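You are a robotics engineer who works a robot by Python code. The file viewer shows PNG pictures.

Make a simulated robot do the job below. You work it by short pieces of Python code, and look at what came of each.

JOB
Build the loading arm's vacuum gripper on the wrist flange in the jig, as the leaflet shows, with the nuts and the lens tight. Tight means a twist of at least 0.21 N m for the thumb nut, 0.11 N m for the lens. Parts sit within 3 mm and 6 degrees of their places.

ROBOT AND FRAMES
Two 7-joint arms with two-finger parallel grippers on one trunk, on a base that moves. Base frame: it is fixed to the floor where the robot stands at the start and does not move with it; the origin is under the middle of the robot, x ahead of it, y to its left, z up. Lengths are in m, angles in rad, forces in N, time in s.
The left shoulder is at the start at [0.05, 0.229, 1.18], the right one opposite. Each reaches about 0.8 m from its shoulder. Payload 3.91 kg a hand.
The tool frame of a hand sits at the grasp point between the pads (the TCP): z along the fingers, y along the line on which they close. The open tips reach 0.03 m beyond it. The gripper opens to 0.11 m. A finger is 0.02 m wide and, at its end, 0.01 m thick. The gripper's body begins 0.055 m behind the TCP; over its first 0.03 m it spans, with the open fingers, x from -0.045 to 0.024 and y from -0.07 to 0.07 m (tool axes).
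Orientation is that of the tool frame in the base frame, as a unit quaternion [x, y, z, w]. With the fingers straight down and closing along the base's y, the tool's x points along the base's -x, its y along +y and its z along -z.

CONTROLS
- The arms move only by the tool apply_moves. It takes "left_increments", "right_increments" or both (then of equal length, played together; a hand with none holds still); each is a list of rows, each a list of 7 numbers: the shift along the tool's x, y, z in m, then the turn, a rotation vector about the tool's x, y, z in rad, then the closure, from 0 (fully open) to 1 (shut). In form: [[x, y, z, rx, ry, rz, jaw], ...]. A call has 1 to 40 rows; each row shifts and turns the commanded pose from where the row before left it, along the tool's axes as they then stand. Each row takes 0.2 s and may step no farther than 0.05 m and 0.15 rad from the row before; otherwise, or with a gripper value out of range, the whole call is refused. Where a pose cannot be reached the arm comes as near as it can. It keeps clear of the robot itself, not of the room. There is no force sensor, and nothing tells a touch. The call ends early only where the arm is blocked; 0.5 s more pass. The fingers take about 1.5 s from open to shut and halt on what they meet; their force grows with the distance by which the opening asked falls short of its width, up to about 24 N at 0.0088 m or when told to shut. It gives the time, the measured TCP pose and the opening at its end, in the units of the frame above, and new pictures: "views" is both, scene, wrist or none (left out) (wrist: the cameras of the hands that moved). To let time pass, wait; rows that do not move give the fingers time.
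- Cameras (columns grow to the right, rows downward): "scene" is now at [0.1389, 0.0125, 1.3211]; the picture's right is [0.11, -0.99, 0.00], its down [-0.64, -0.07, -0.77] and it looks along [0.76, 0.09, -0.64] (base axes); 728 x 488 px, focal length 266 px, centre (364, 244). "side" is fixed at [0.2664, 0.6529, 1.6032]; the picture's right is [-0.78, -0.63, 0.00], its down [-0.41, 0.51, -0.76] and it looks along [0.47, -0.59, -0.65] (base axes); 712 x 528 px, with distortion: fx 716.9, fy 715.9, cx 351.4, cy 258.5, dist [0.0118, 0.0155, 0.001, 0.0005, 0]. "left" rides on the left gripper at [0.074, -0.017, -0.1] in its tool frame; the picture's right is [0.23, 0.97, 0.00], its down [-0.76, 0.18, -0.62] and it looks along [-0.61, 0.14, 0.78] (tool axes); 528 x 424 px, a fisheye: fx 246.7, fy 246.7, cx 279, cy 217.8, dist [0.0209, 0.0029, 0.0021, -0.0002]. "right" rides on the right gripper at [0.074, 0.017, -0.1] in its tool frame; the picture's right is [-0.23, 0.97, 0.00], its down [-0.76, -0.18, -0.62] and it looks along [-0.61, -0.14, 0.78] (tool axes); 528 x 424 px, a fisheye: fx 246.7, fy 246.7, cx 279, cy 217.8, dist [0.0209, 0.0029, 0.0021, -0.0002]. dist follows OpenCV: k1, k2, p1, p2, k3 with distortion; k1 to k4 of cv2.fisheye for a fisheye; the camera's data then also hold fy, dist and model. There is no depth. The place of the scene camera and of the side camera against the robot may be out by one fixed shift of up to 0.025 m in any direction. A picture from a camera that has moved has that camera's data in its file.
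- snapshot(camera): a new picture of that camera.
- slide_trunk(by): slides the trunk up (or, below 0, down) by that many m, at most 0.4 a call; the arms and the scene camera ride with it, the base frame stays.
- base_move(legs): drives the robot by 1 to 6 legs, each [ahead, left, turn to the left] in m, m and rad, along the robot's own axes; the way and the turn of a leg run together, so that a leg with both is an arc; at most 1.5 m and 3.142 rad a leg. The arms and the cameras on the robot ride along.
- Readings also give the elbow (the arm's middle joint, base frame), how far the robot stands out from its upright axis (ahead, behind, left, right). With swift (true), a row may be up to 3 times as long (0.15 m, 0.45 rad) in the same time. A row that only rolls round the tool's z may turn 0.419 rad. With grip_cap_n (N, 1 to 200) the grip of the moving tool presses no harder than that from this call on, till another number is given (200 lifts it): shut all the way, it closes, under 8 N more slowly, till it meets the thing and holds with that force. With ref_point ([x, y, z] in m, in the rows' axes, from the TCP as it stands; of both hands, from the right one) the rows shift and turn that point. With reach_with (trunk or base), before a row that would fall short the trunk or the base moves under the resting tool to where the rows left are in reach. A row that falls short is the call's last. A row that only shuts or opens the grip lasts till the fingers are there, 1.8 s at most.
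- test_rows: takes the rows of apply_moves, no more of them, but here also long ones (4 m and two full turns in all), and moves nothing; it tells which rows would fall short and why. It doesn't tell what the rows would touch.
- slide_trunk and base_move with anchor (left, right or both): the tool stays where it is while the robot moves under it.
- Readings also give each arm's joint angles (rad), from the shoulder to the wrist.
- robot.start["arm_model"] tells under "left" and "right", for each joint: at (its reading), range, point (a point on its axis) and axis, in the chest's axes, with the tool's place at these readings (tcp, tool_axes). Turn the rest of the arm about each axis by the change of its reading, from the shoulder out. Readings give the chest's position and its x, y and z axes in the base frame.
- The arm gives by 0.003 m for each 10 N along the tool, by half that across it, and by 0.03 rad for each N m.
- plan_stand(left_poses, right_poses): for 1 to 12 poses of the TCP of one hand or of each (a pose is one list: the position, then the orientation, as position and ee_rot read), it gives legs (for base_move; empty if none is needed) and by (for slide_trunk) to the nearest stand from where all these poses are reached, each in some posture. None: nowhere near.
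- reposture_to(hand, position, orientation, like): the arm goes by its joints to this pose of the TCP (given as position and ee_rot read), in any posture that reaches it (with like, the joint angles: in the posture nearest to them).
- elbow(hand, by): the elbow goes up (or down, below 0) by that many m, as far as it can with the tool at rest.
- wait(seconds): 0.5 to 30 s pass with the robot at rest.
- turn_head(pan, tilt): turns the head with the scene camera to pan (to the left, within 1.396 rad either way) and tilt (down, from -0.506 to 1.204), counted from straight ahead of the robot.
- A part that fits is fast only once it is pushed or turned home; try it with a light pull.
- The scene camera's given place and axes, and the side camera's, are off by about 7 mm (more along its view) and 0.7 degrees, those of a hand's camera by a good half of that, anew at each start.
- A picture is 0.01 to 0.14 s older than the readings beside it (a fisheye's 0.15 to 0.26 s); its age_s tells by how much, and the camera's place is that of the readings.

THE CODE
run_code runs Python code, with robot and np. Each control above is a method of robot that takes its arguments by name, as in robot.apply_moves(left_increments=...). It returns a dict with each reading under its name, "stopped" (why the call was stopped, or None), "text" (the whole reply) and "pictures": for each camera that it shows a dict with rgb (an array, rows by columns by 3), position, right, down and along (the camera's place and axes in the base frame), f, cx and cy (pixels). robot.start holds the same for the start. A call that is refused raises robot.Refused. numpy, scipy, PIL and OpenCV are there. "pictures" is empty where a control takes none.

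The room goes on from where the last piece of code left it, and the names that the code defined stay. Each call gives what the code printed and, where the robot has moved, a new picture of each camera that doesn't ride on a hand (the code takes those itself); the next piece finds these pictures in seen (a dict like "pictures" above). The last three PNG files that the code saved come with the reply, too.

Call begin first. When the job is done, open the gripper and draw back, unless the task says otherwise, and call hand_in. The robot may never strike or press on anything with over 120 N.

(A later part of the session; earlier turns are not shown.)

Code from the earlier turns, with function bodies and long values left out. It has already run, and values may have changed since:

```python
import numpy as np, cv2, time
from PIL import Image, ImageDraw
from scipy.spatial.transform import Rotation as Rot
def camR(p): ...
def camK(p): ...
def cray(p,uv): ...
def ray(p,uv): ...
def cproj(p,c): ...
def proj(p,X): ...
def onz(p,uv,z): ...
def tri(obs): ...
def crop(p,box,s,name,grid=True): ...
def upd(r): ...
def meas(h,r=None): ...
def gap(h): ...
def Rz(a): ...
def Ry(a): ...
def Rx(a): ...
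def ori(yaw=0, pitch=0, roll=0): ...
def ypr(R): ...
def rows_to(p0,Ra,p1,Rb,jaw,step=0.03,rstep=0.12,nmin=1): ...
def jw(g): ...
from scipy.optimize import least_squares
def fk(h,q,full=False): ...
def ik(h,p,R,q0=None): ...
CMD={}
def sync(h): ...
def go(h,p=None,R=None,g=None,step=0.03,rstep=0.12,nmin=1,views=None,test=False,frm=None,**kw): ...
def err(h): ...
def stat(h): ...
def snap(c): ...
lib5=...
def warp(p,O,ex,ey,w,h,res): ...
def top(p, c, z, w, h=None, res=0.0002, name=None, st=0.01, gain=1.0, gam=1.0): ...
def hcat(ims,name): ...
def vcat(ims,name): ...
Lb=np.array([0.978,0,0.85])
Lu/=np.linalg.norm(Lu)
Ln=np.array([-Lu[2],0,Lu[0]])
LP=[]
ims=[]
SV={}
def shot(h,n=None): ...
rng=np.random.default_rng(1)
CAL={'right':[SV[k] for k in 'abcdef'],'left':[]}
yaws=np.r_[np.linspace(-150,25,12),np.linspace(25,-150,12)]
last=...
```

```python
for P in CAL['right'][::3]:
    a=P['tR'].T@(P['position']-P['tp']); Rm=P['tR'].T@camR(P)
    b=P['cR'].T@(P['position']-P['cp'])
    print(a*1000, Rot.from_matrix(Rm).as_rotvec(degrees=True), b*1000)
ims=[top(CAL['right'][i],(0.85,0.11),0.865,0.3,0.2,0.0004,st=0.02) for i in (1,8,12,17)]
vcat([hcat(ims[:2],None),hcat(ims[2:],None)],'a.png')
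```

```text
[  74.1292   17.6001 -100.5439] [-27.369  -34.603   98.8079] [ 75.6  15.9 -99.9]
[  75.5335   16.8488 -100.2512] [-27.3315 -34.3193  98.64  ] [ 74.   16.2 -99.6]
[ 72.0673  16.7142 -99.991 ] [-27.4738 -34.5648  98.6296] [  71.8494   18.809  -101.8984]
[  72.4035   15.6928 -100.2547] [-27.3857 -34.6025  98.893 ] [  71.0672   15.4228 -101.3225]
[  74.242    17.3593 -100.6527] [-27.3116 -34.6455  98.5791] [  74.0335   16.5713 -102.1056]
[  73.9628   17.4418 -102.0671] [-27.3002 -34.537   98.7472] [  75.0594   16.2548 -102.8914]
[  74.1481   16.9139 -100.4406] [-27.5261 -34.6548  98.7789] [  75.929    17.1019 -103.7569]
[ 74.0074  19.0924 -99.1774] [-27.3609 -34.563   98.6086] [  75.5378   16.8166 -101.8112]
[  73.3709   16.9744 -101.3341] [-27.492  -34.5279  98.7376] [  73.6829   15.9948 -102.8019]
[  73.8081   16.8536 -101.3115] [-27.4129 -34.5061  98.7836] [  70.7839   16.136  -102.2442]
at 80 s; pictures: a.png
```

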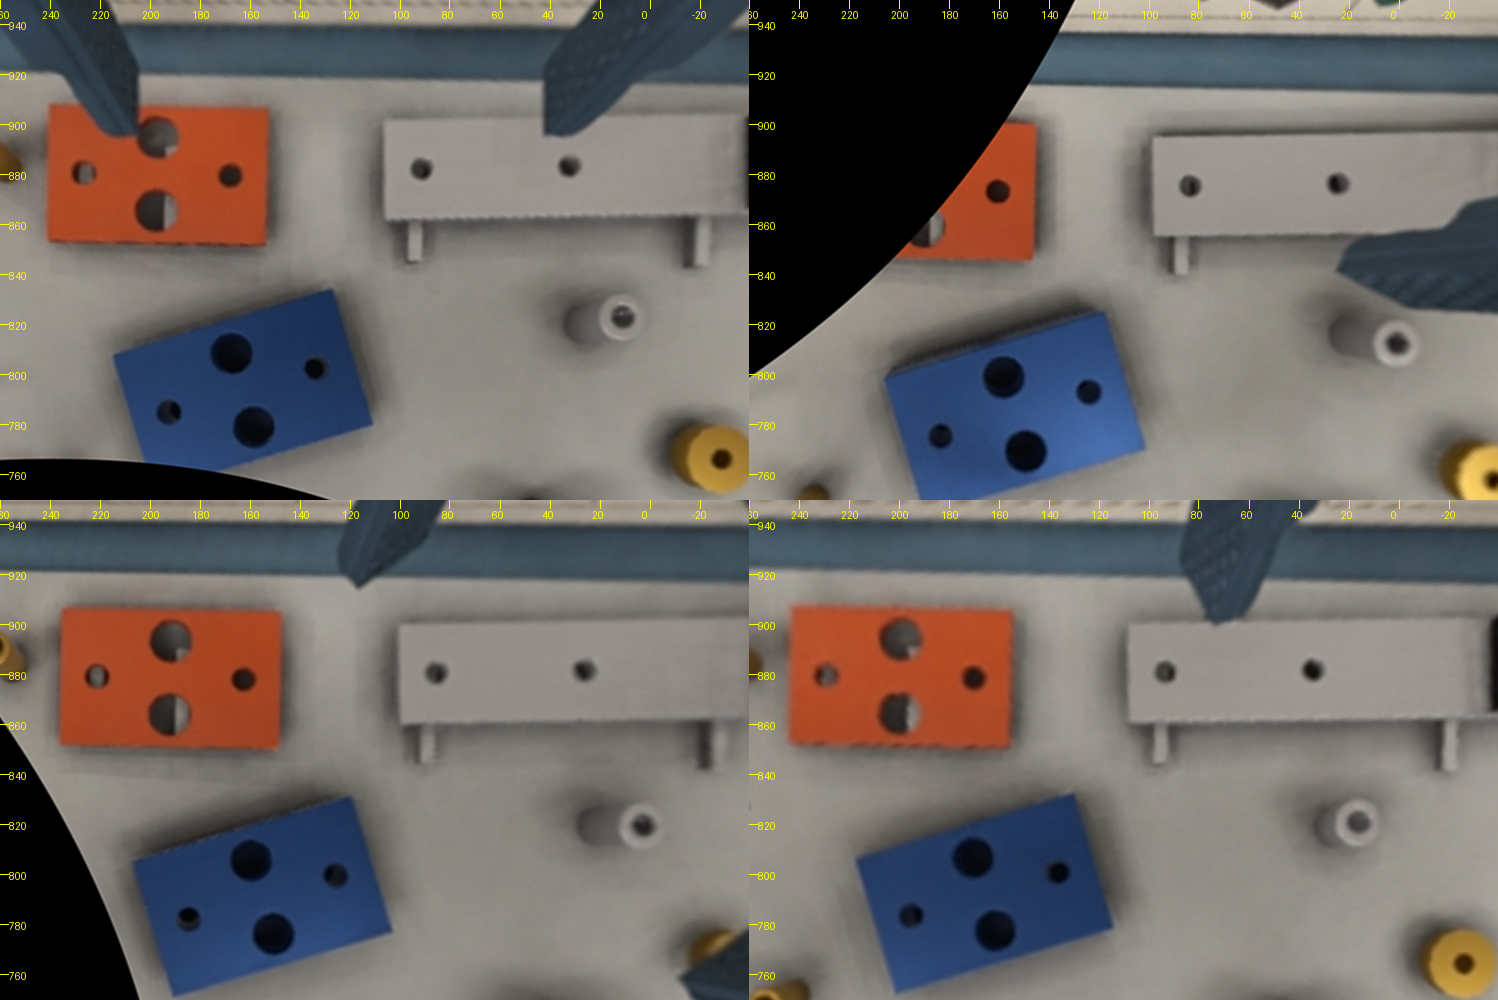

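```python
lib6 = r'''
from scipy.ndimage import map_coordinates, gaussian_filter1d
def sample(p,X):
    uv=proj(p,X.reshape(-1,3)).reshape(X.shape[:-1]+(2,)).astype(np.float32)
    sh=uv.shape[:-1]; uv2=uv.reshape(-1,sh[-1],2)
    if 'fl' not in p: p['fl']=p['rgb'].astype(np.float32)
    o=cv2.remap(p['fl'],uv2[...,0],uv2[...,1],cv2.INTER_CUBIC)
    return o.reshape(sh+(3,)),uv
def edges(p,X,N,win,ch=None,sign=0,ds=0.00005):
    # for points X with normals N: offset of the strongest edge along N and its strength
    t=np.arange(-win-0.0008,win+0.0008+1e-9,ds)
    v,uv=sample(p,X[:,None,:]+t[None,:,None]*N[:,None,:])
    g=gaussian_filter1d(v,0.00028/ds,axis=1,order=1)/ds*0.001
    if ch is None and sign==0: m=np.linalg.norm(g,axis=2)/1.732
    else:
        w=np.array(ch if ch is not None else [1/3,1/3,1/3.]); m=g@w; m=m*sign if sign else np.abs(m)
    m=m.copy(); mm=np.where(np.abs(t)<=win,m,-1e9); k=mm.argmax(1); i=np.arange(len(X))
    s=m[i,k]; ok=np.abs(t[k])<win-1.5*ds
    off=np.zeros(len(X)); W=int(0.0007/ds)
    for a in i:
        lo=max(0,k[a]-W); hi=k[a]+W+1; w=np.maximum(m[a,lo:hi]-0.7*s[a],0); off[a]=(w*t[lo:hi]).sum()/max(w.sum(),1e-9)
    u=uv[i,k]; H,Wd=p['rgb'].shape[:2]
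    ok&=(u[:,0]>2)&(u[:,0]<Wd-3)&(u[:,1]>2)&(u[:,1]<H-3)
    return off,s*ok
def fitc(p,c,r,search=0.003,ch=None,sign=0,fixr=False,A=None,arc=None,win=0.0009,mins=4):
    # circle in the plane through c spanned by A[:,0],A[:,1]; sign>0: brighter outside
    A=np.eye(3) if A is None else A; c=np.array(c,float)
    th=np.linspace(0,2*np.pi,48,endpoint=False) if arc is None else np.radians(np.concatenate([np.arange(a,b,5.) for a,b in arc]))
    n2=np.stack([np.cos(th),np.sin(th)],1); N=n2@A[:,:2].T
    if search>0:
        res=0.0002; L=search+r+0.002; n=int(L/res); gx=np.arange(-n,n+1)*res
        X=c+gx[:,None,None]*A[:,0]+gx[None,:,None]*A[:,1]
        v,_=sample(p,X); v=cv2.GaussianBlur(v,(0,0),1.5)
        if not(ch is None and sign==0): v=(v@np.array(ch if ch is not None else [1/3,1/3,1/3.]))[...,None]
        G0=np.gradient(v,axis=0);G1=np.gradient(v,axis=1); m=int(search/res); S=np.zeros((2*m+1,2*m+1))
        for a in n2:
            i,j=np.round(a*r/res).astype(int)+n
            g=G0[i-m:i+m+1,j-m:j+m+1]*a[0]+G1[i-m:i+m+1,j-m:j+m+1]*a[1]
            g=g[...,0]*sign if sign else np.linalg.norm(g,axis=2)
            S+=np.sign(g)*np.sqrt(np.abs(g))
        i,j=np.unravel_index(S.argmax(),S.shape); c=c+(i-m)*res*A[:,0]+(j-m)*res*A[:,1]
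    for it in range(3):
        off,s=edges(p,c+r*N,N,win,ch,sign); ok=s>max(mins,0.15*np.percentile(s,80))
        if ok.sum()<8: return dict(c=c,r=r,inl=0,rms=9,s=0,uv=proj(p,c)[0])
        M=n2 if fixr else np.c_[n2,np.ones(len(n2))]; w=ok*1.
        for k in range(6):
            x=np.linalg.lstsq(M*w[:,None],off*w,rcond=None)[0]; e=off-M@x; w=ok/np.sqrt(1+(e/0.00015)**2)
        c=c+A[:,:2]@x[:2]
        if not fixr: r=r+x[2]
    inl=ok&(np.abs(e)<0.0003)
    return dict(c=c,r=r,inl=round(inl.mean(),2),rms=round(float(np.sqrt((e[inl]**2).mean()))*1000,3) if inl.any() else 9,s=round(float(np.median(s)),1),uv=proj(p,c)[0])
'''
open('lib6.py','w').write(lib6); exec(lib6)
FE={'b1':((0.780,0.190,0.862),0.0048,[0,0,1]),'b2':((0.799,0.131,0.862),0.0048,[0,0,1]),'b3':((0.805,0.166,0.862),0.008,[0,0,1]),'b4':((0.776,0.156,0.862),0.008,[0,0,1]),
'g1':((0.880,0.224,0.855),0.0048,[1,-.5,-.5]),'g2':((0.879,0.165,0.855),0.0048,[1,-.5,-.5]),'g3':((0.894,0.195,0.855),0.0085,[1,-.5,-.5]),'g4':((0.865,0.195,0.855),0.0085,[1,-.5,-.5]),
'k1':((0.882,0.089,0.855),0.0046,None),'k2':((0.883,0.030,0.855),0.0046,None)}
def detect(Ps,FE,search):
    O=[]
    for i,P in enumerate(Ps):
        for k,(c,r,ch) in FE.items():
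            u=proj(P,c)[0]
            if not(8<u[1]<290 and 20<u[0]<510): continue
            f=fitc(P,c,r,search=search,ch=ch,sign=1)
            if f['inl']>=0.8 and f['s']>10 and abs(f['r']-r)<0.0008: O.append((i,k,f['uv'],f))
    return O
O=detect(CAL['right'],FE,0.011)
print(len(O))
for k in FE:
    o=[x for x in O if x[1]==k]; C=np.array([x[3]['c'] for x in o]); print(k,len(o),C.mean(0),C.std(0)*1000,np.median([x[3]['r'] for x in o]),np.median([x[3]['rms'] for x in o]))
```

```text
163
b1 22 [0.7805 0.1869 0.862 ] [5.3588 5.4247 0.    ] 0.004786994067778851 0.1055
b2 22 [0.7985 0.1273 0.862 ] [5.3774 5.403  0.    ] 0.004778713074585673 0.1225
b3 27 [0.8048 0.1619 0.862 ] [4.742  4.9745 0.    ] 0.008272762867678937 0.121
b4 26 [0.775  0.1528 0.862 ] [5.0834 5.1726 0.    ] 0.00825999438861216 0.1265
g1 8 [0.8812 0.2231 0.855 ] [3.9169 3.4023 0.    ] 0.004701801807122445 0.1385
g2 14 [0.877 0.161 0.855] [3.5161 2.6766 0.    ] 0.004649753602142854 0.1335
g3 6 [0.893  0.1909 0.855 ] [3.2454 1.9051 0.    ] 0.008582182531233613 0.1335
g4 12 [0.8633 0.1921 0.855 ] [4.2524 2.8413 0.    ] 0.008661535530526477 0.136
k1 17 [0.882  0.0838 0.855 ] [5.0016 4.7027 0.    ] 0.004365506741688821 0.13
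k2 9 [0.8813 0.0225 0.855 ] [5.0133 4.3781 0.    ] 0.0043255657751582344 0.129
at 80 s; pictures: none, as the robot has not moved
```

```python
lib7 = r'''
def corr(P,x,src='cam',d=None):
    # x: mount error in camera axes (t, rotvec)
    Q=dict(P)
    if src=='cam': o=np.array(P.get('pos0',P['position'])); R=P['R0'] if 'R0' in P else camR(P)
    else:
        tp,tR=(P['tp'],P['tR']) if src=='meas' else (P['cp'],P['cR'])
        o=tp+tR@NOM[P['h']][0]; R=tR@NOM[P['h']][1]
    Q['pos0']=np.array(P.get('pos0',P['position'])); Q['R0']=P['R0'] if 'R0' in P else camR(P)
    U,_,V=np.linalg.svd(R); R=U@V
    o=o+R@x[:3]; R=R@Rot.from_rotvec(x[3:6]).as_matrix()
    if d is not None: o=o+d[:3]; R=Rot.from_rotvec(d[3:]).as_matrix()@R
    Q['position']=o; Q['right'],Q['down'],Q['along']=R.T
    if len(x)>6:
        Q['f']=246.7*(1+x[6]);Q['fy']=Q['f']
    if len(x)>7: Q['cx']=279+x[7]*100;Q['cy']=217.8+x[8]*100
    return Q
'''
open('lib7.py','w').write(lib7); exec(lib7)
NOM={}
Ps=CAL['right']
NOM['right']=(np.mean([P['tR'].T@(P['position']-P['tp']) for P in Ps],0),Rot.from_matrix([P['tR'].T@camR(P) for P in Ps]).mean().as_matrix())
print(NOM)
def ba(Ps,O,FE,src,nx=6):
    keys=list(FE); x0=np.r_[np.zeros(nx),np.ravel([FE[k][0] for k in keys])]
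    I=np.array([o[0] for o in O]);K=np.array([keys.index(o[1]) for o in O]);U=np.array([o[2] for o in O])
    def f(x):
        X=x[nx:].reshape(-1,3); e=np.zeros_like(U)
        for i in set(I): e[I==i]=proj(corr(Ps[i],x[:nx],src),X[K[I==i]])-U[I==i]
        return e.ravel()
    s=least_squares(f,x0,loss='soft_l1',f_scale=0.5,x_scale=0.001)
    e=f(s.x).reshape(-1,2); J=s.jac; sd=np.sqrt(np.diag(np.linalg.inv(J.T@J)))*e.std()
    print(src,'rms',e.std(),'med',np.median(np.abs(e)),'x',s.x[:3]*1000,np.degrees(s.x[3:6]),s.x[6:nx],'sd',sd[:3]*1000,np.degrees(sd[3:6]))
    return s.x[:nx],dict(zip(keys,s.x[nx:].reshape(-1,3))),e,I
for src in ('meas','cmd','cam'):
    x,X,e,I=ba(Ps,O,FE,src)
print(X)
for i in sorted(set(I)): print(i,(I==i).sum(),e[I==i].mean(0),e[I==i].std(0))
```

```text
{'right': (array([ 0.0738,  0.0173, -0.1005]), array([[-0.2269, -0.7618, -0.6068],
       [ 0.9739, -0.1774, -0.1415],
       [ 0.0001, -0.6231,  0.7822]]))}
meas rms 0.6652755291535263 med 0.3777333581639297 x [-4.1731  0.4677 -6.4099] [0.3711 0.2586 0.2439] [] sd [0.6544 0.8959 0.584 ] [0.2104 0.1437 0.112 ]
cmd rms 0.9142034720705583 med 0.47933764151033387 x [-3.5811 -1.6115 -4.8208] [0.1388 0.3312 0.0251] [] sd [1.0307 1.4884 0.9528] [0.3605 0.2278 0.1682]
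cam rms 0.6306004123091518 med 0.4314120115548903 x [-3.9702  0.5721 -7.6421] [ 0.2857  0.3099 -0.0842] [] sd [0.5557 0.8772 0.6025] [0.2084 0.1236 0.1269]
{'b1': array([0.7791, 0.189 , 0.8767]), 'b2': array([0.7963, 0.1315, 0.8764]), 'b3': array([0.8019, 0.1647, 0.8764]), 'b4': array([0.7733, 0.1559, 0.8766]), 'g1': array([0.8764, 0.2266, 0.8674]), 'g2': array([0.8756, 0.1666, 0.8661]), 'g3': array([0.891 , 0.1963, 0.8668]), 'g4': array([0.8613, 0.1966, 0.866 ]), 'k1': array([0.8782, 0.0886, 0.8671]), 'k2': array([0.8796, 0.028 , 0.8663])}
0 4 [0.0895 0.8977] [0.0989 0.0704]
1 8 [-0.1487 -0.093 ] [0.2002 0.2604]
2 3 [ 0.0338 -0.9396] [0.0974 0.1579]
5 3 [-0.0358  0.5315] [0.1911 0.0709]
6 8 [-0.0992 -0.3746] [0.1838 0.1779]
7 9 [-0.1054  0.0327] [0.1492 0.1838]
8 6 [0.6866 0.094 ] [0.0961 0.069 ]
9 8 [ 1.2099 -0.5767] [0.111  0.1042]
10 7 [0.1374 0.6161] [0.0598 0.1685]
11 8 [-0.4486  0.4158] [0.0958 0.174 ]
12 8 [0.5189 0.1815] [0.139  0.1686]
13 7 [-0.4745 -0.0836] [0.166  0.2379]
14 5 [ 0.3022 -0.4521] [0.0714 0.1134]
15 4 [0.8035 0.5702] [0.0984 0.2013]
16 6 [0.0668 0.1749] [0.2277 0.2895]
17 4 [-0.4346 -1.0295] [0.0347 0.0881]
18 4 [-0.2601 -0.287 ] [0.1407 0.1288]
19 4 [0.67   0.3158] [0.0799 0.1277]
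20 1 [-0.1416  0.6296] [0. 0.]
21 2 [-0.6363  0.4565] [0.0878 0.0313]
22 3 [0.8449 0.4032] [0.1175 0.0081]
23 3 [0.9561 0.4018] [0.2048 0.3224]
24 8 [-0.4519 -0.6621] [0.1888 0.1663]
25 8 [-1.3903 -0.5231] [0.0925 0.1277]
26 7 [-0.3533 -0.4147] [0.1863 0.1565]
27 7 [ 0.0346 -0.4019] [0.1284 0.1576]
28 8 [-0.8721  0.2058] [0.1862 0.1523]
29 10 [1.0372 1.4821] [0.2474 0.1584]
at 80 s; pictures: none, as the robot has not moved
```

```python
XM={'right':x.copy()}
go('right',[0.78,0.14,1.04],ori(-120,0))
n0=len(CAL['right'])
for p,y,pi,ro in [([0.63,0.17,1.02],-120,0,0),([0.63,0.19,1.005],-90,0,0),([0.63,0.12,1.005],-90,0,0),([0.62,0.24,1.01],-75,5,0),([0.67,0.2,1.01],-45,0,0),([0.69,0.25,1.01],0,0,0),([0.64,0.27,1.01],0,0,0),([0.65,0.18,1.01],20,0,0),([0.70,0.11,1.0],0,0,0),([0.66,0.07,0.97],0,0,0),([0.63,0.02,0.97],-30,0,0),([0.63,0.0,0.97],-90,0,0),([0.63,-0.07,0.97],-90,0,0),([0.72,-0.1,0.97],-90,0,0),([0.74,-0.02,0.96],-60,0,0),([0.85,-0.06,0.96],-90,0,0),([0.86,0.02,0.96],-90,0,0),([0.83,0.15,0.98],-90,0,0),([0.79,0.24,0.99],-90,0,0)]:
    try: go('right',p,ori(y,pi,ro),test=True)
    except Exception as e: print('skip',p,str(e)[:150]); continue
    P=shot('right'); CAL['right'].append(P); print(len(CAL['right'])-1,p,*err('right'))
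go('right',[0.75,0.0,1.03],ori(-90,0))
C=lambda P:corr(P,XM[P['h']])
top(C(CAL['right'][4]),(0.70,0.16),0.856,0.5,0.38,0.00036,'a.png',st=0.02)
top(C(CAL['right'][n0+5]),(0.62,0.2),0.88,0.28,0.16,0.0002,'b.png',st=0.01)
```

```text
30 [0.63, 0.17, 1.02] [-1.7  1.6  2.6] [ 0.1   0.06 -0.25]
31 [0.63, 0.19, 1.005] [-2.5 -1.   1.2] [ 0.   -0.32 -0.  ]
32 [0.63, 0.12, 1.005] [-4.9  0.8  2.3] [ 0.   -0.32  0.08]
33 [0.62, 0.24, 1.01] [-1.2 -1.2  2. ] [ 0.1   0.01 -0.21]
34 [0.67, 0.2, 1.01] [-2.9 -1.   3. ] [0.26 0.02 0.08]
35 [0.69, 0.25, 1.01] [-0.5  0.2  3.1] [ 0.11  0.11 -0.34]
36 [0.64, 0.27, 1.01] [-1.3 -0.6  2.3] [0.   0.23 0.11]
37 [0.65, 0.18, 1.01] [-1.2 -1.1  1.1] [ 0.27 -0.19  0.04]
38 [0.7, 0.11, 1.0] [ 0.4 -0.3  0.5] [ 0.34 -0.11 -0.11]
39 [0.66, 0.07, 0.97] [0.5 2.8 2. ] [ 0.46 -0.11 -0.11]
40 [0.63, 0.02, 0.97] [-0.8  0.8  2.1] [ 0.39  0.13 -0.02]
41 [0.63, 0.0, 0.97] [-2.8 -0.3  0.9] [ 0.24 -0.24  0.32]
42 [0.63, -0.07, 0.97] [-1.5  1.   1.8] [ 0.24 -0.24  0.32]
43 [0.72, -0.1, 0.97] [-0.6 -0.7  0.4] [ 0.24 -0.24  0.32]
44 [0.74, -0.02, 0.96] [-2.1 -0.2  0.6] [0.  0.  0.1]
45 [0.85, -0.06, 0.96] [-2.3  1.8  1.3] [ 0.16 -0.16 -0.  ]
46 [0.86, 0.02, 0.96] [-0.3  1.6  3.1] [ 0.24 -0.24 -0.16]
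47 [0.83, 0.15, 0.98] [-1.6  0.   2.9] [ 0.24 -0.24 -0.16]
48 [0.79, 0.24, 0.99] [-0.9 -0.6  3.4] [ 0.24 -0.24 -0.16]
at 119 s; pictures: scene, side, a.png, b.png
```

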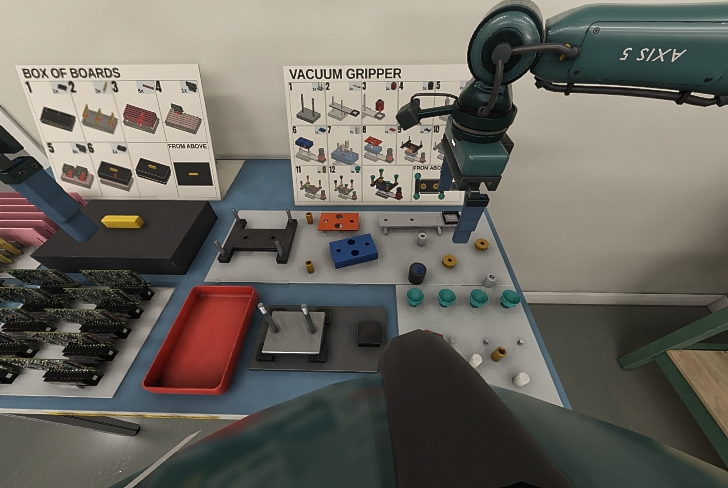

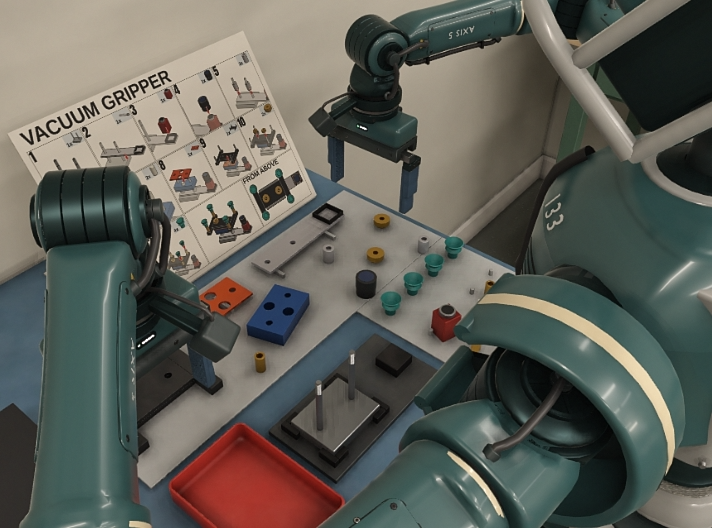

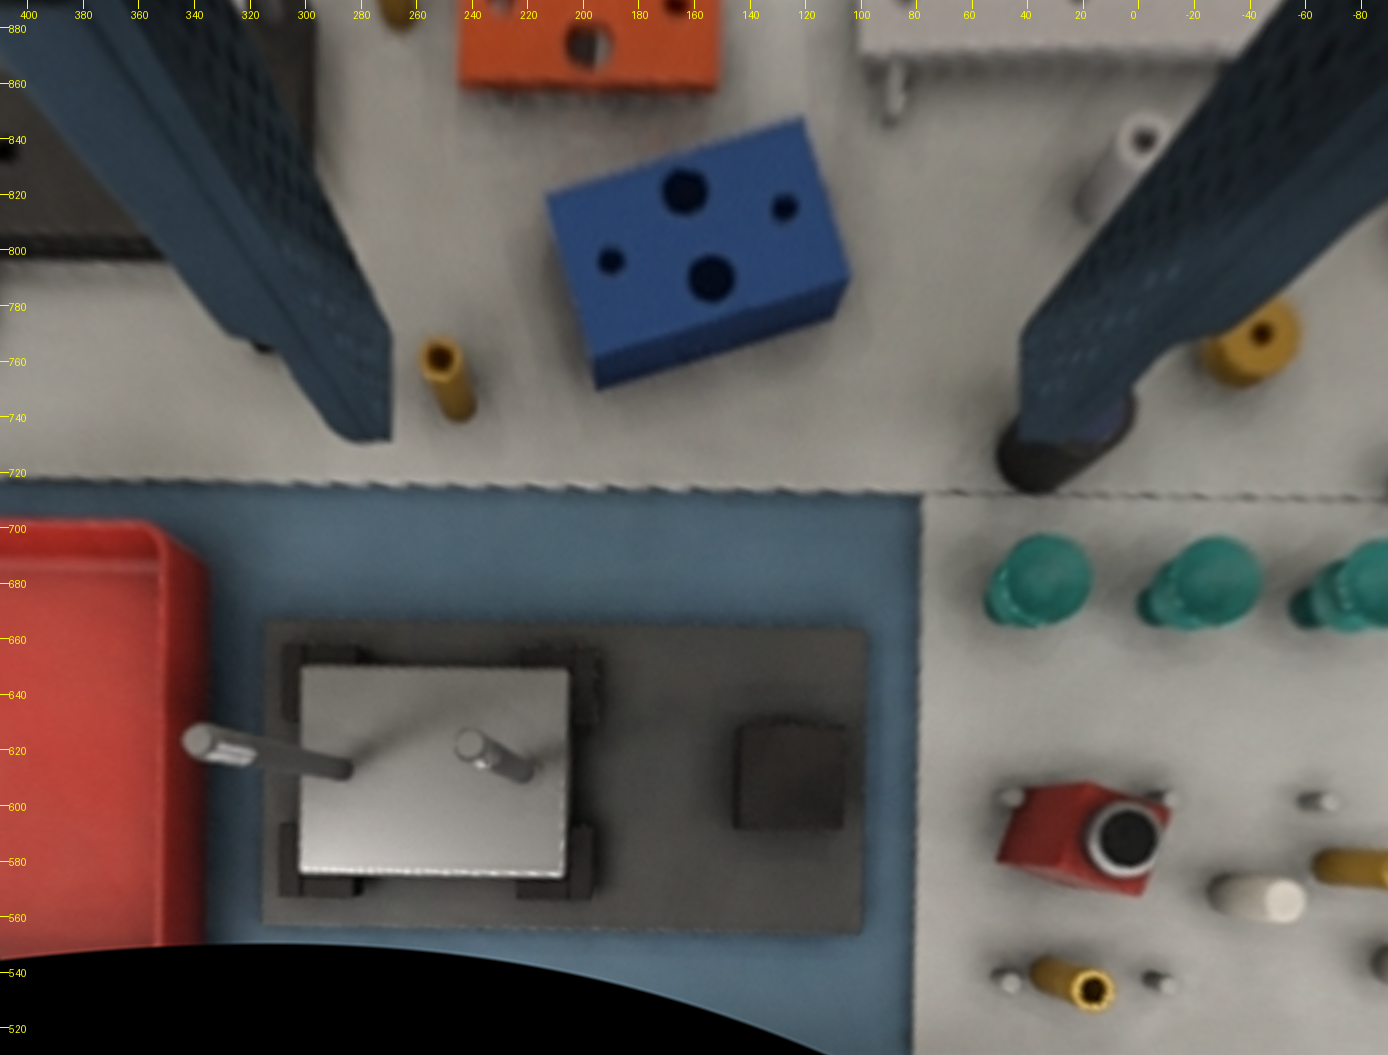

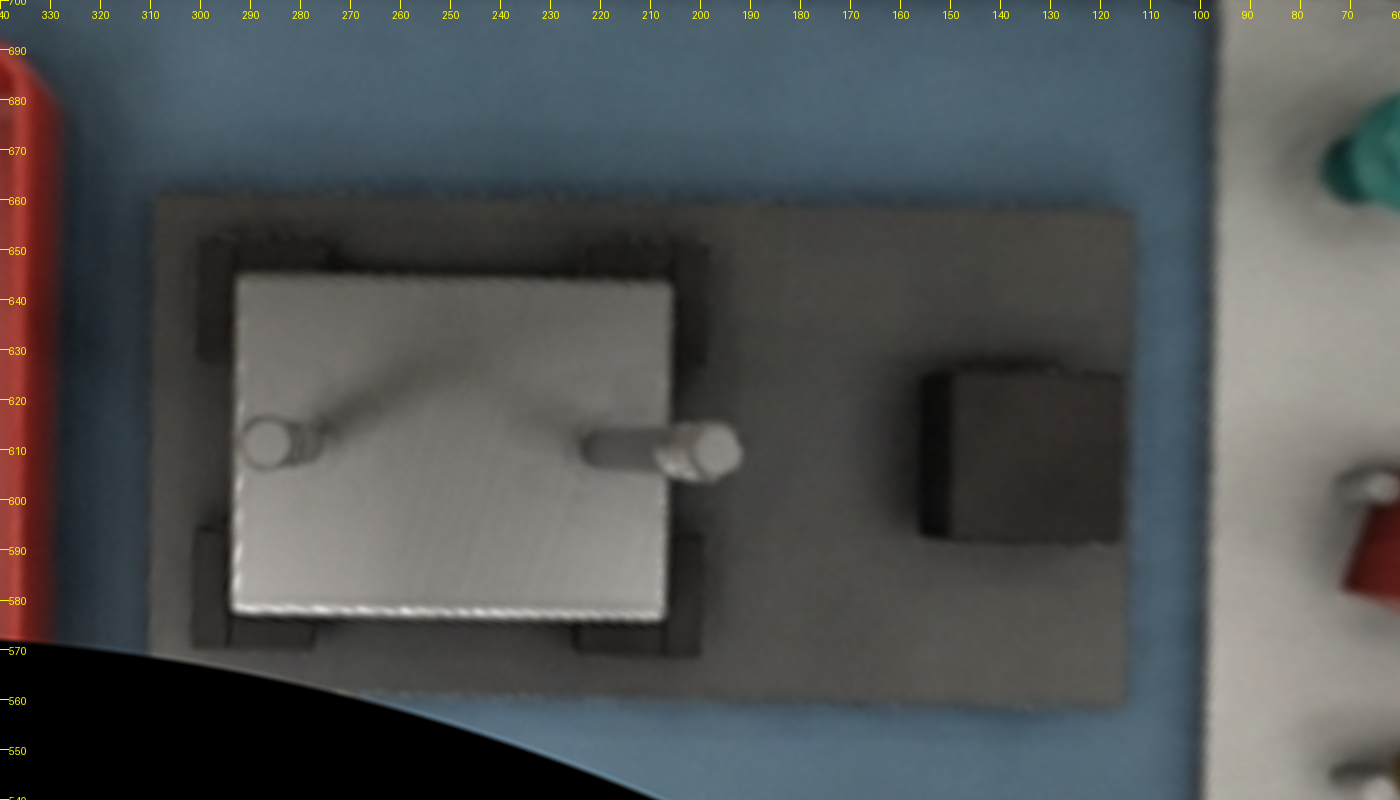

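```python
Ps=CAL['right']
def tr(*a):
    X,e=tri([(C(Ps[i]),proj(C(Ps[i]),[x/1000,y/1000,z])[0]) for i,z,x,y in a]); return X,np.abs(e).max()
for n,a,b in [('jig',(667,316),(661.5,309.5)),('jig',(664,97),(658,113)),('jig',(555,99),(558.5,115)),('fl',(650.5,302),(645,293)),('fl',(649.5,205),(643,205.5)),('fl',(574.5,207),(576,207)),('fl',(576,302),(577.5,293.5)),('s1',(623.5,338),(611,287)),('s2',(621.5,241),(610,197)),('sup',(592,106),(591.5,116)),('sup',(629,105),(625,115))]:
    print(n,tr((4,.856,*a),(35,.88,*b)))
ims=[top(C(Ps[i]),c,0.856,0.36,0.36,0.0005,st=0.02) for i,c in ((42,(0.62,-0.03)),(45,(0.83,-0.03)))]
hcat(ims,'a.png')
ims=[top(C(Ps[i]),c,0.856,0.36,0.36,0.0005,st=0.02) for i,c in ((33,(0.62,0.3)),(48,(0.82,0.32)))]
hcat(ims,'b.png')
```

```text
jig (array([0.6651, 0.3127, 0.8629]), np.float64(0.0))
jig (array([0.6637, 0.0968, 0.8548]), np.float64(0.5))
jig (array([0.5538, 0.0986, 0.8541]), np.float64(0.8))
fl (array([0.6459, 0.2934, 0.8761]), np.float64(0.3))
fl (array([0.6447, 0.2038, 0.8742]), np.float64(0.9))
fl (array([0.5754, 0.2055, 0.8742]), np.float64(0.2))
fl (array([0.5769, 0.2941, 0.8744]), np.float64(0.2))
s1 (array([0.611 , 0.2796, 0.96  ]), np.float64(0.4))
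s2 (array([0.61  , 0.2195, 0.9596]), np.float64(0.0))
sup (array([0.5914, 0.1106, 0.8716]), np.float64(0.5))
sup (array([0.6261, 0.1099, 0.8722]), np.float64(0.6))
at 119 s; pictures: a.png, b.png
```

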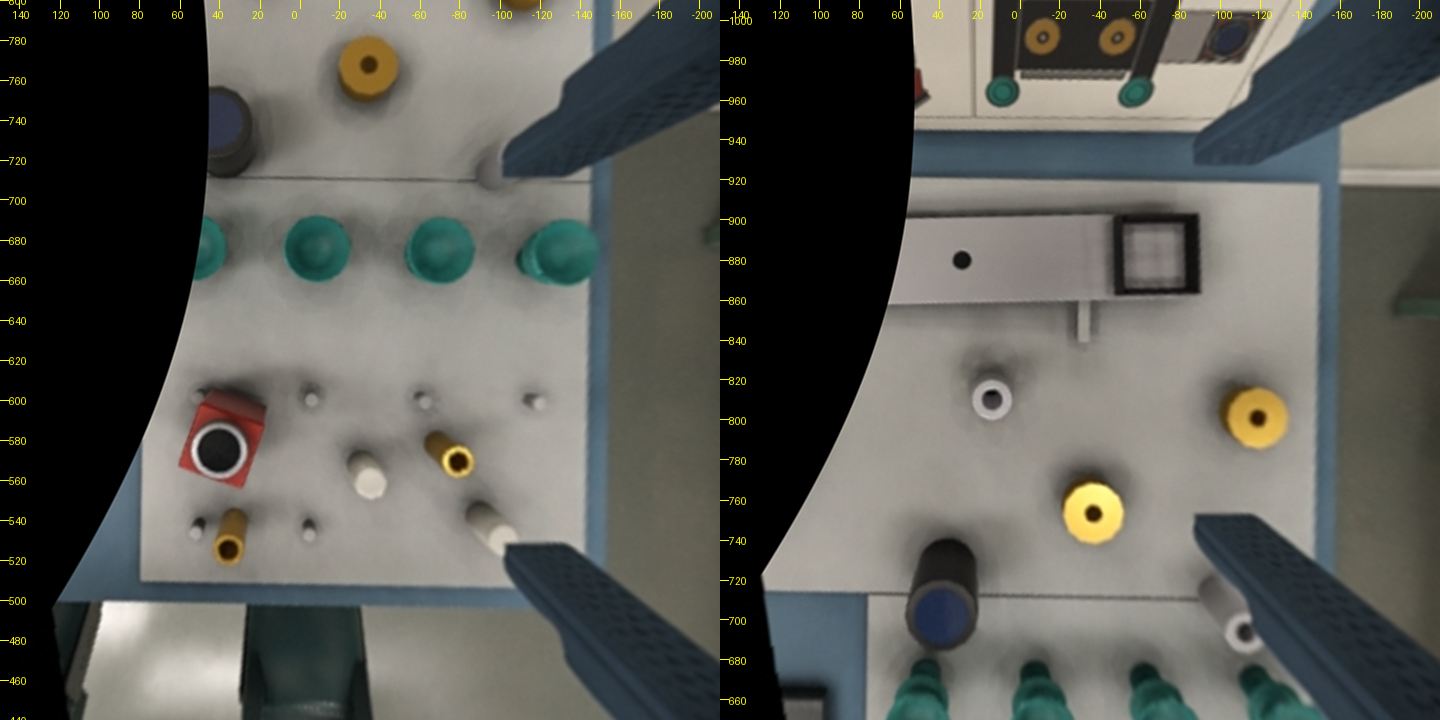

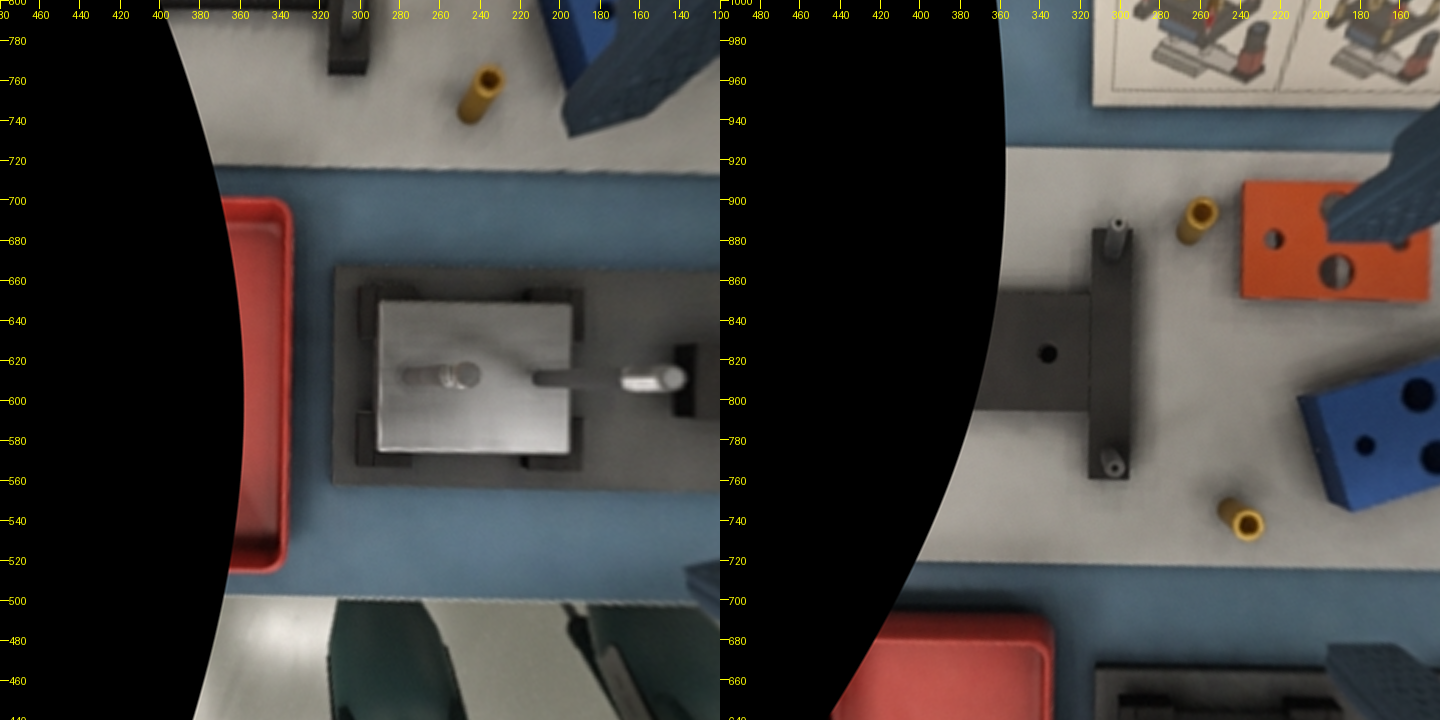

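```python
lib8 = r'''
def fuse(P):
    # mean of the two independent pose readings, for the nominal camera
    h=P['h']; o2=P['tp']+P['tR']@NOM[h][0]; R2=P['tR']@NOM[h][1]
    o1=P['pos0'] if 'pos0' in P else np.array(P['position']); R1=P['R0'] if 'R0' in P else camR(P)
    return (o1+o2)/2,Rot.from_matrix([R1,R2]).mean().as_matrix()
def setpose(P,o,R):
    Q=dict(P); Q['pos0']=np.array(P.get('pos0',P['position'])); Q['R0']=P['R0'] if 'R0' in P else camR(P)
    Q['position']=o; Q['right'],Q['down'],Q['along']=R.T; return Q
def apose(o,R,x,d):
    o=o+R@x[:3]+d[:3]; R=Rot.from_rotvec(d[3:]).as_matrix()@R@Rot.from_rotvec(x[3:6]).as_matrix(); return o,R
def mount(h):
    x=XM[h]; return NOM[h][0]+NOM[h][1]@x[:3], NOM[h][1]@Rot.from_rotvec(x[3:6]).as_matrix()
def C(P,d=None):
    if 'fu' not in P: P['fu']=fuse(P)
    return setpose(P,*apose(*P['fu'],XM[P['h']],np.zeros(6) if d is None else d))
def toolof(Q):
    t,Rm=mount(Q['h']); R=camR(Q)@Rm.T; return Q['position']-R@t,R
def Tcam(P):
    return setpose(P,*mount(P['h']))
def hitbox(o,X,lo,hi):
    d=X-o
    with np.errstate(divide='ignore',invalid='ignore'):
        a=(np.array(lo)-o)/d; b=(np.array(hi)-o)/d
    t0=np.minimum(a,b).max(1); t1=np.maximum(a,b).min(1); return (t0<t1)&(t0<1)&(t1>0)
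HELD={'left':[],'right':[]}
def hidden(Q,X):
    if 'h' not in Q: return np.zeros(len(X),bool)
    tp,tR=toolof(Q); Xt=(X-tp)@tR; o=mount(Q['h'])[0]; g=Q['gap']/2
    m=hitbox(o,Xt,[-.05,-.085,-.2],[.027,.085,-.052])
    m|=hitbox(o,Xt,[-.013,g-.003,-.06],[.013,g+.018,.033])|hitbox(o,Xt,[-.013,-g-.018,-.06],[.013,-g+.003,.033])
    for lo,hi in HELD[Q['h']]: m|=hitbox(o,Xt,lo,hi)
    return m
def mkline(a,b,z,ch,sign,clean=False):
    # outward normal is to the right of a->b seen from above
    a=np.array(a,float)/1000;b=np.array(b,float)/1000; t=(b-a)/np.linalg.norm(b-a)
    return dict(t='l',a=a,b=b,n=np.array([t[1],-t[0]]),x=np.array([0,0,z]),ch=ch,sign=sign,clean=clean)
def mkcirc(c,r,ch,sign): return dict(t='c',x=np.r_[c,r],ch=ch,sign=sign)
def prim_pts(m):
    x=m['x']
    if m['t']=='l':
        A=m['a']+m['n']*x[0];B=m['b']+m['n']*x[1]; L=np.linalg.norm(B-A); s=np.linspace(0.003/L,1-0.003/L,max(4,int(L/0.004)))
        X=np.c_[A+s[:,None]*(B-A),np.full(len(s),x[2])]; N=np.tile(np.r_[m['n'],0],(len(s),1))
    else:
        th=np.arange(16)*np.pi/8; N=np.c_[np.cos(th),np.sin(th),0*th]; X=x[:3]+x[3]*N
    return X,N
def prim_res(m,x,o,D):
    t=(x[2]-o[2])/D[:,2]; Y=o[:2]+D[:,:2]*t[:,None]
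    if m['t']=='l':
        A=m['a']+m['n']*x[0];B=m['b']+m['n']*x[1]; u=(B-A)/np.linalg.norm(B-A); return (Y-A)@np.array([u[1],-u[0]])
    return np.linalg.norm(Y-x[:2],axis=1)-x[3]
def observe(Q,MAP,win):
    ob=[]
    for k,m in MAP.items():
        X,N=prim_pts(m); u=proj(Q,X); ok=~hidden(Q,X)
        ok&=(u[:,0]>6)&(u[:,0]<Q['rgb'].shape[1]-6)&(u[:,1]>5)&(u[:,1]<Q['rgb'].shape[0]-6)
        if Q.get('model')=='fisheye': ok&=np.hypot(u[:,0]-279,u[:,1]-217.8)<262
        if m.get('clean'): ok&=((X-Q['position'])*N).sum(1)>0.0
        t3=np.cross(N,[0,0,1.]); ut=proj(Q,X+0.001*t3)-u; ut/=np.linalg.norm(ut,axis=1,keepdims=True); un=proj(Q,X+0.001*N)-u
        sc=np.abs(un[:,0]*ut[:,1]-un[:,1]*ut[:,0]); ok&=sc>0.45
        if ok.sum()<4: continue
        X,N,sc=X[ok],N[ok],sc[ok]
        off,s=edges(Q,X,N,win,m['ch'],m['sign']); ok=s/sc>m.get('mins',7)
        if ok.sum()<4: continue
        ob.append((k,cray(Q,proj(Q,(X+off[:,None]*N)[ok])),sc[ok]*1000))
    return ob
SP=np.r_[[0.0005]*3,[0.0015]*3]; SE=0.35
def imres(P,ob,MAP,x,d,mod=None):
    o,R=apose(*P['fu'],x,d)
    return np.concatenate([prim_res(MAP[k],mod[1] if mod and mod[0]==k else MAP[k]['x'],o,D@R.T)*sc for k,D,sc in ob]) if ob else np.zeros(0)
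def loc(P,MAP,wins=(0.0025,0.0014,0.001),v=False):
    C(P); d=np.zeros(6); x=XM[P['h']]; P.setdefault('fl',P['rgb'].astype(np.float32))
    for it,w in enumerate(wins):
        ob=observe(C(P,d),MAP,w)
        for j in range(6):
            e=imres(P,ob,MAP,x,d); J=np.stack([(imres(P,ob,MAP,x,d+1e-6*np.eye(6)[a])-e)/1e-6 for a in range(6)],1)
            c=0.8 if it==0 and j<3 else 0.3; W=1/(1+(e/c)**2)/SE**2
            H=J.T@(J*W[:,None])+np.diag(1/SP**2); d=d-np.linalg.solve(H,J.T@(W*e)+d/SP**2)
    Q=C(P,d); Q['d']=d; Q['cov']=np.linalg.inv(H); Q['ob']=ob
    if v: print('loc n',int((np.abs(e)<.5).sum()),'/',len(e),'med',round(float(np.median(np.abs(e))),2) if len(e) else None,'d',np.round(d[:3]*1000,2),np.round(np.degrees(d[3:]),2),'sd',np.round(np.sqrt(np.diag(Q['cov']))[:3]*1000,2))
    return Q
def bundle(Ps,Ds,MAP,win,c=0.3,nit=4,freemap=True):
    hs=sorted(set(P['h'] for P in Ps)); idx={}; n=6*len(hs)
    for k,m in MAP.items(): idx[k]=n; n+=len(m['x'])
    n0=n; n+=6*len(Ps)
    for P in Ps: P.setdefault('fl',P['rgb'].astype(np.float32))
    OB=[observe(C(P,d),MAP,win) for P,d in zip(Ps,Ds)]
    for it in range(nit):
        H=np.zeros((n,n)); g=np.zeros(n); E={k:[] for k in MAP}
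        for i,(P,ob) in enumerate(zip(Ps,OB)):
            x=XM[P['h']]; d=Ds[i]; ci=n0+6*i+np.arange(6); cx=6*hs.index(P['h'])+np.arange(6)
            H[ci,ci]+=1/SP**2; g[ci]+=d/SP**2
            I6=np.eye(6)*1e-6; po=[apose(*P['fu'],x,d)]+[apose(*P['fu'],x+a,d) for a in I6]+[apose(*P['fu'],x,d+a) for a in I6]
            for k,D,sc in ob:
                m=MAP[k]; r=[prim_res(m,m['x'],o,D@R.T)*sc for o,R in po]; e=r[0]; o,R=po[0]
                r+=[prim_res(m,m['x']+a,o,D@R.T)*sc for a in np.eye(len(m['x']))*1e-6]
                J=(np.stack(r[1:],1)-e[:,None])/1e-6; cols=np.r_[cx,ci,idx[k]+np.arange(len(m['x']))]
                W=1/(1+(e/c)**2)/SE**2; H[np.ix_(cols,cols)]+=J.T@(J*W[:,None]); g[cols]+=J.T@(W*e); E[k]+=list(e)
        H[np.arange(n0),np.arange(n0)]+=1/0.005**2
        if not freemap: H[np.arange(6*len(hs),n0),np.arange(6*len(hs),n0)]+=1e16
        s=-np.linalg.solve(H,g)
        for j,h in enumerate(hs): XM[h]=XM[h]+s[6*j:6*j+6]
        for k,m in MAP.items(): m['x']=m['x']+s[idx[k]:idx[k]+len(m['x'])]
        for i in range(len(Ps)): Ds[i]=Ds[i]+s[n0+6*i:n0+6*i+6]
    sd=np.sqrt(np.diag(np.linalg.inv(H)))
    for j,h in enumerate(hs): print(h,'mount',XM[h][:3]*1000,np.degrees(XM[h][3:]),'sd',sd[6*j:6*j+3]*1000,np.degrees(sd[6*j+3:6*j+6]))
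    D=np.array(Ds); print(' pose dev',D[:,:3].std(0)*1000,np.degrees(D[:,3:].std(0)))
    return E
'''
open('lib8.py','w').write(lib8); exec(lib8)
WB=[1,0,0]; CHR=[-1,0,1]
MAP={}
MAP['An']=mkline((718.5,400),(713,85),.854,WB,-1); MAP['Af']=mkline((918.5,-140),(926,350),.854,WB,-1)
MAP['Ar']=mkline((510,-143),(915,-149),.854,WB,-1); MAP['Bl']=mkline((708,77),(512,79.5),.854,WB,-1); MAP['Bn']=mkline((510,76),(507,-140),.854,WB,-1)
def rect(n,cs,z,ch,sign,clean=False):
    for i in range(4): MAP[n+str(i)]=mkline(cs[i],cs[(i+1)%4],z,ch,sign,clean)
# counter-clockwise seen from above (x,y)
rect('J',[(554.5,100),(663,98.5),(665.5,313),(557,314.5)],.858,CHR,1,True)
rect('F',[(575.4,205.3),(644.7,204),(646,293.4),(576.7,294.3)],.8745,None,-1)
for k,(c,r,ch) in FE.items(): MAP[k]=mkcirc(X[k],r,ch,1)
for k in ('k1','k2'): MAP[k]['x'][3]=0.0044
MAP['s1']=mkcirc([.611,.2796,.96],.0033,None,-1); MAP['s2']=mkcirc([.610,.2195,.96],.0033,None,-1)
Ds=[np.zeros(6) for P in Ps]
t=time.time()
for w,c in [(0.003,1.0),(0.002,0.6),(0.0014,0.35),(0.001,0.3)]:
    E=bundle(Ps,Ds,MAP,w,c)
print(time.time()-t)
for k,m in MAP.items(): print(k,m['x']*1000,len(E[k]),np.round(np.median(np.abs(E[k])),2) if E[k] else None)
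```

```text
right mount [-3.554   0.3077 -6.4986] [0.3379 0.1897 0.0007] sd [0.1118 0.3756 0.4949] [0.0167 0.0272 0.032 ]
 pose dev [0.5067 0.4294 0.3688] [0.0497 0.0507 0.0626]
right mount [-3.5642  0.5043 -6.7044] [ 0.354   0.1953 -0.0164] sd [0.1116 0.376  0.4947] [0.0168 0.0272 0.032 ]
 pose dev [0.4587 0.4044 0.3665] [0.0461 0.0505 0.0622]
right mount [-3.5385  0.6211 -6.9577] [ 0.3572  0.1884 -0.0149] sd [0.1125 0.3775 0.4965] [0.0171 0.0274 0.0322]
 pose dev [0.4155 0.371  0.3481] [0.0426 0.0457 0.0602]
right mount [-3.5321  0.6322 -7.0135] [ 0.3567  0.1881 -0.0185] sd [0.1129 0.3781 0.4972] [0.0173 0.0275 0.0323]
 pose dev [0.3983 0.351  0.3411] [0.0421 0.0445 0.0606]
5.928468942642212
An [ -0.0678   0.1956 853.5793] 2203 0.1
Af [ -0.0437   1.1507 853.8372] 2180 0.09
Ar [  0.2877   2.1549 854.3298] 656 0.09
Bl [  0.0473   1.1883 853.7068] 1396 0.12
Bn [  1.3425   2.4883 855.2366] 427 0.08
J0 [ -0.2907   0.4021 857.5602] 587 0.2
J1 [  0.0776   1.5532 857.6431] 571 0.21
J2 [ -0.326   -0.0041 858.087 ] 284 0.2
J3 [ -0.4761   0.8359 858.0187] 737 0.17
F0 [  0.2884   0.2887 873.8211] 362 0.18
F1 [ -0.0191   0.5519 874.9381] 495 0.19
F2 [ -0.8633  -0.5961 873.5672] 293 0.12
F3 [ -0.3806  -0.1431 873.6631] 367 0.13
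b1 [779.0641 188.9192 876.3526   4.56  ] 608 0.13
b2 [796.4597 131.5318 876.2906   4.5279] 634 0.16
b3 [802.1156 164.5977 876.328    7.8977] 617 0.15
b4 [773.4155 155.8729 876.3687   7.9024] 656 0.12
g1 [876.7843 226.4329 865.5519   4.5503] 373 0.19
g2 [875.6932 166.4273 865.5342   4.4444] 490 0.19
g3 [891.2697 196.0096 865.1885   8.364 ] 404 0.17
g4 [861.2579 196.5471 865.3839   8.429 ] 482 0.19
k1 [877.9548  88.4902 867.1209   4.2148] 504 0.13
k2 [878.966   28.4411 867.2067   4.1034] 472 0.16
s1 [611.7862 278.6541 960.4495   2.9172] 147 0.16
s2 [610.6481 218.7849 960.4342   2.9597] 229 0.17
at 119 s; pictures: none, as the robot has not moved
```

```python
import pickle
FG={}
go('right',[0.80,0.0,0.99],ori(-90,0))
for g in (0.06,0.03,0.012,0.0):
    go('right',g=g); FG[g]=shot('right'); print(g,gap('right'))
go('right',g=0.06)
def toolview(P,x0,yr=0.05,z0=-0.04,z1=0.045,res=0.00012):
    T=Tcam(P); a=warp(T,[x0,-yr,z0],[0,1,0],[0,0,1],2*yr,z1-z0,res); a=(np.clip(a/255*1.4,0,1)**0.8*255).astype(np.uint8); im=Image.fromarray(a); d=ImageDraw.Draw(im)
    for y in np.arange(-yr+.01,yr,0.01): X=(y+yr)/res; d.line([(X,0),(X,8)],fill=(255,255,0)); d.text((X-5,9),'%d'%round(y*1000),fill=(255,255,0))
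    for z in np.arange(z0+.01,z1,0.01): Y=(z-z0)/res; d.line([(0,Y),(8,Y)],fill=(255,255,0)); d.text((9,Y-5),'%d'%round(z*1000),fill=(255,255,0))
    for y in (-P['gap']/2,P['gap']/2): X=(y+yr)/res; d.line([(X,0),(X,im.height)],fill=(255,0,0))
    Y=(0.03-z0)/res; d.line([(0,Y),(im.width,Y)],fill=(255,0,0))
    return im
hcat([toolview(FG[0.06],0.01),toolview(FG[0.012],0.01,0.03)],'a.png')
hcat([crop(FG[g],(180,110,400,300),3.4,None) for g in (0.03,0.0)],'b.png')
```

```text
0.06 0.0595
0.03 0.0297
0.012 0.0114
0.0 0.0
at 126 s; pictures: scene, side, a.png, b.png
```

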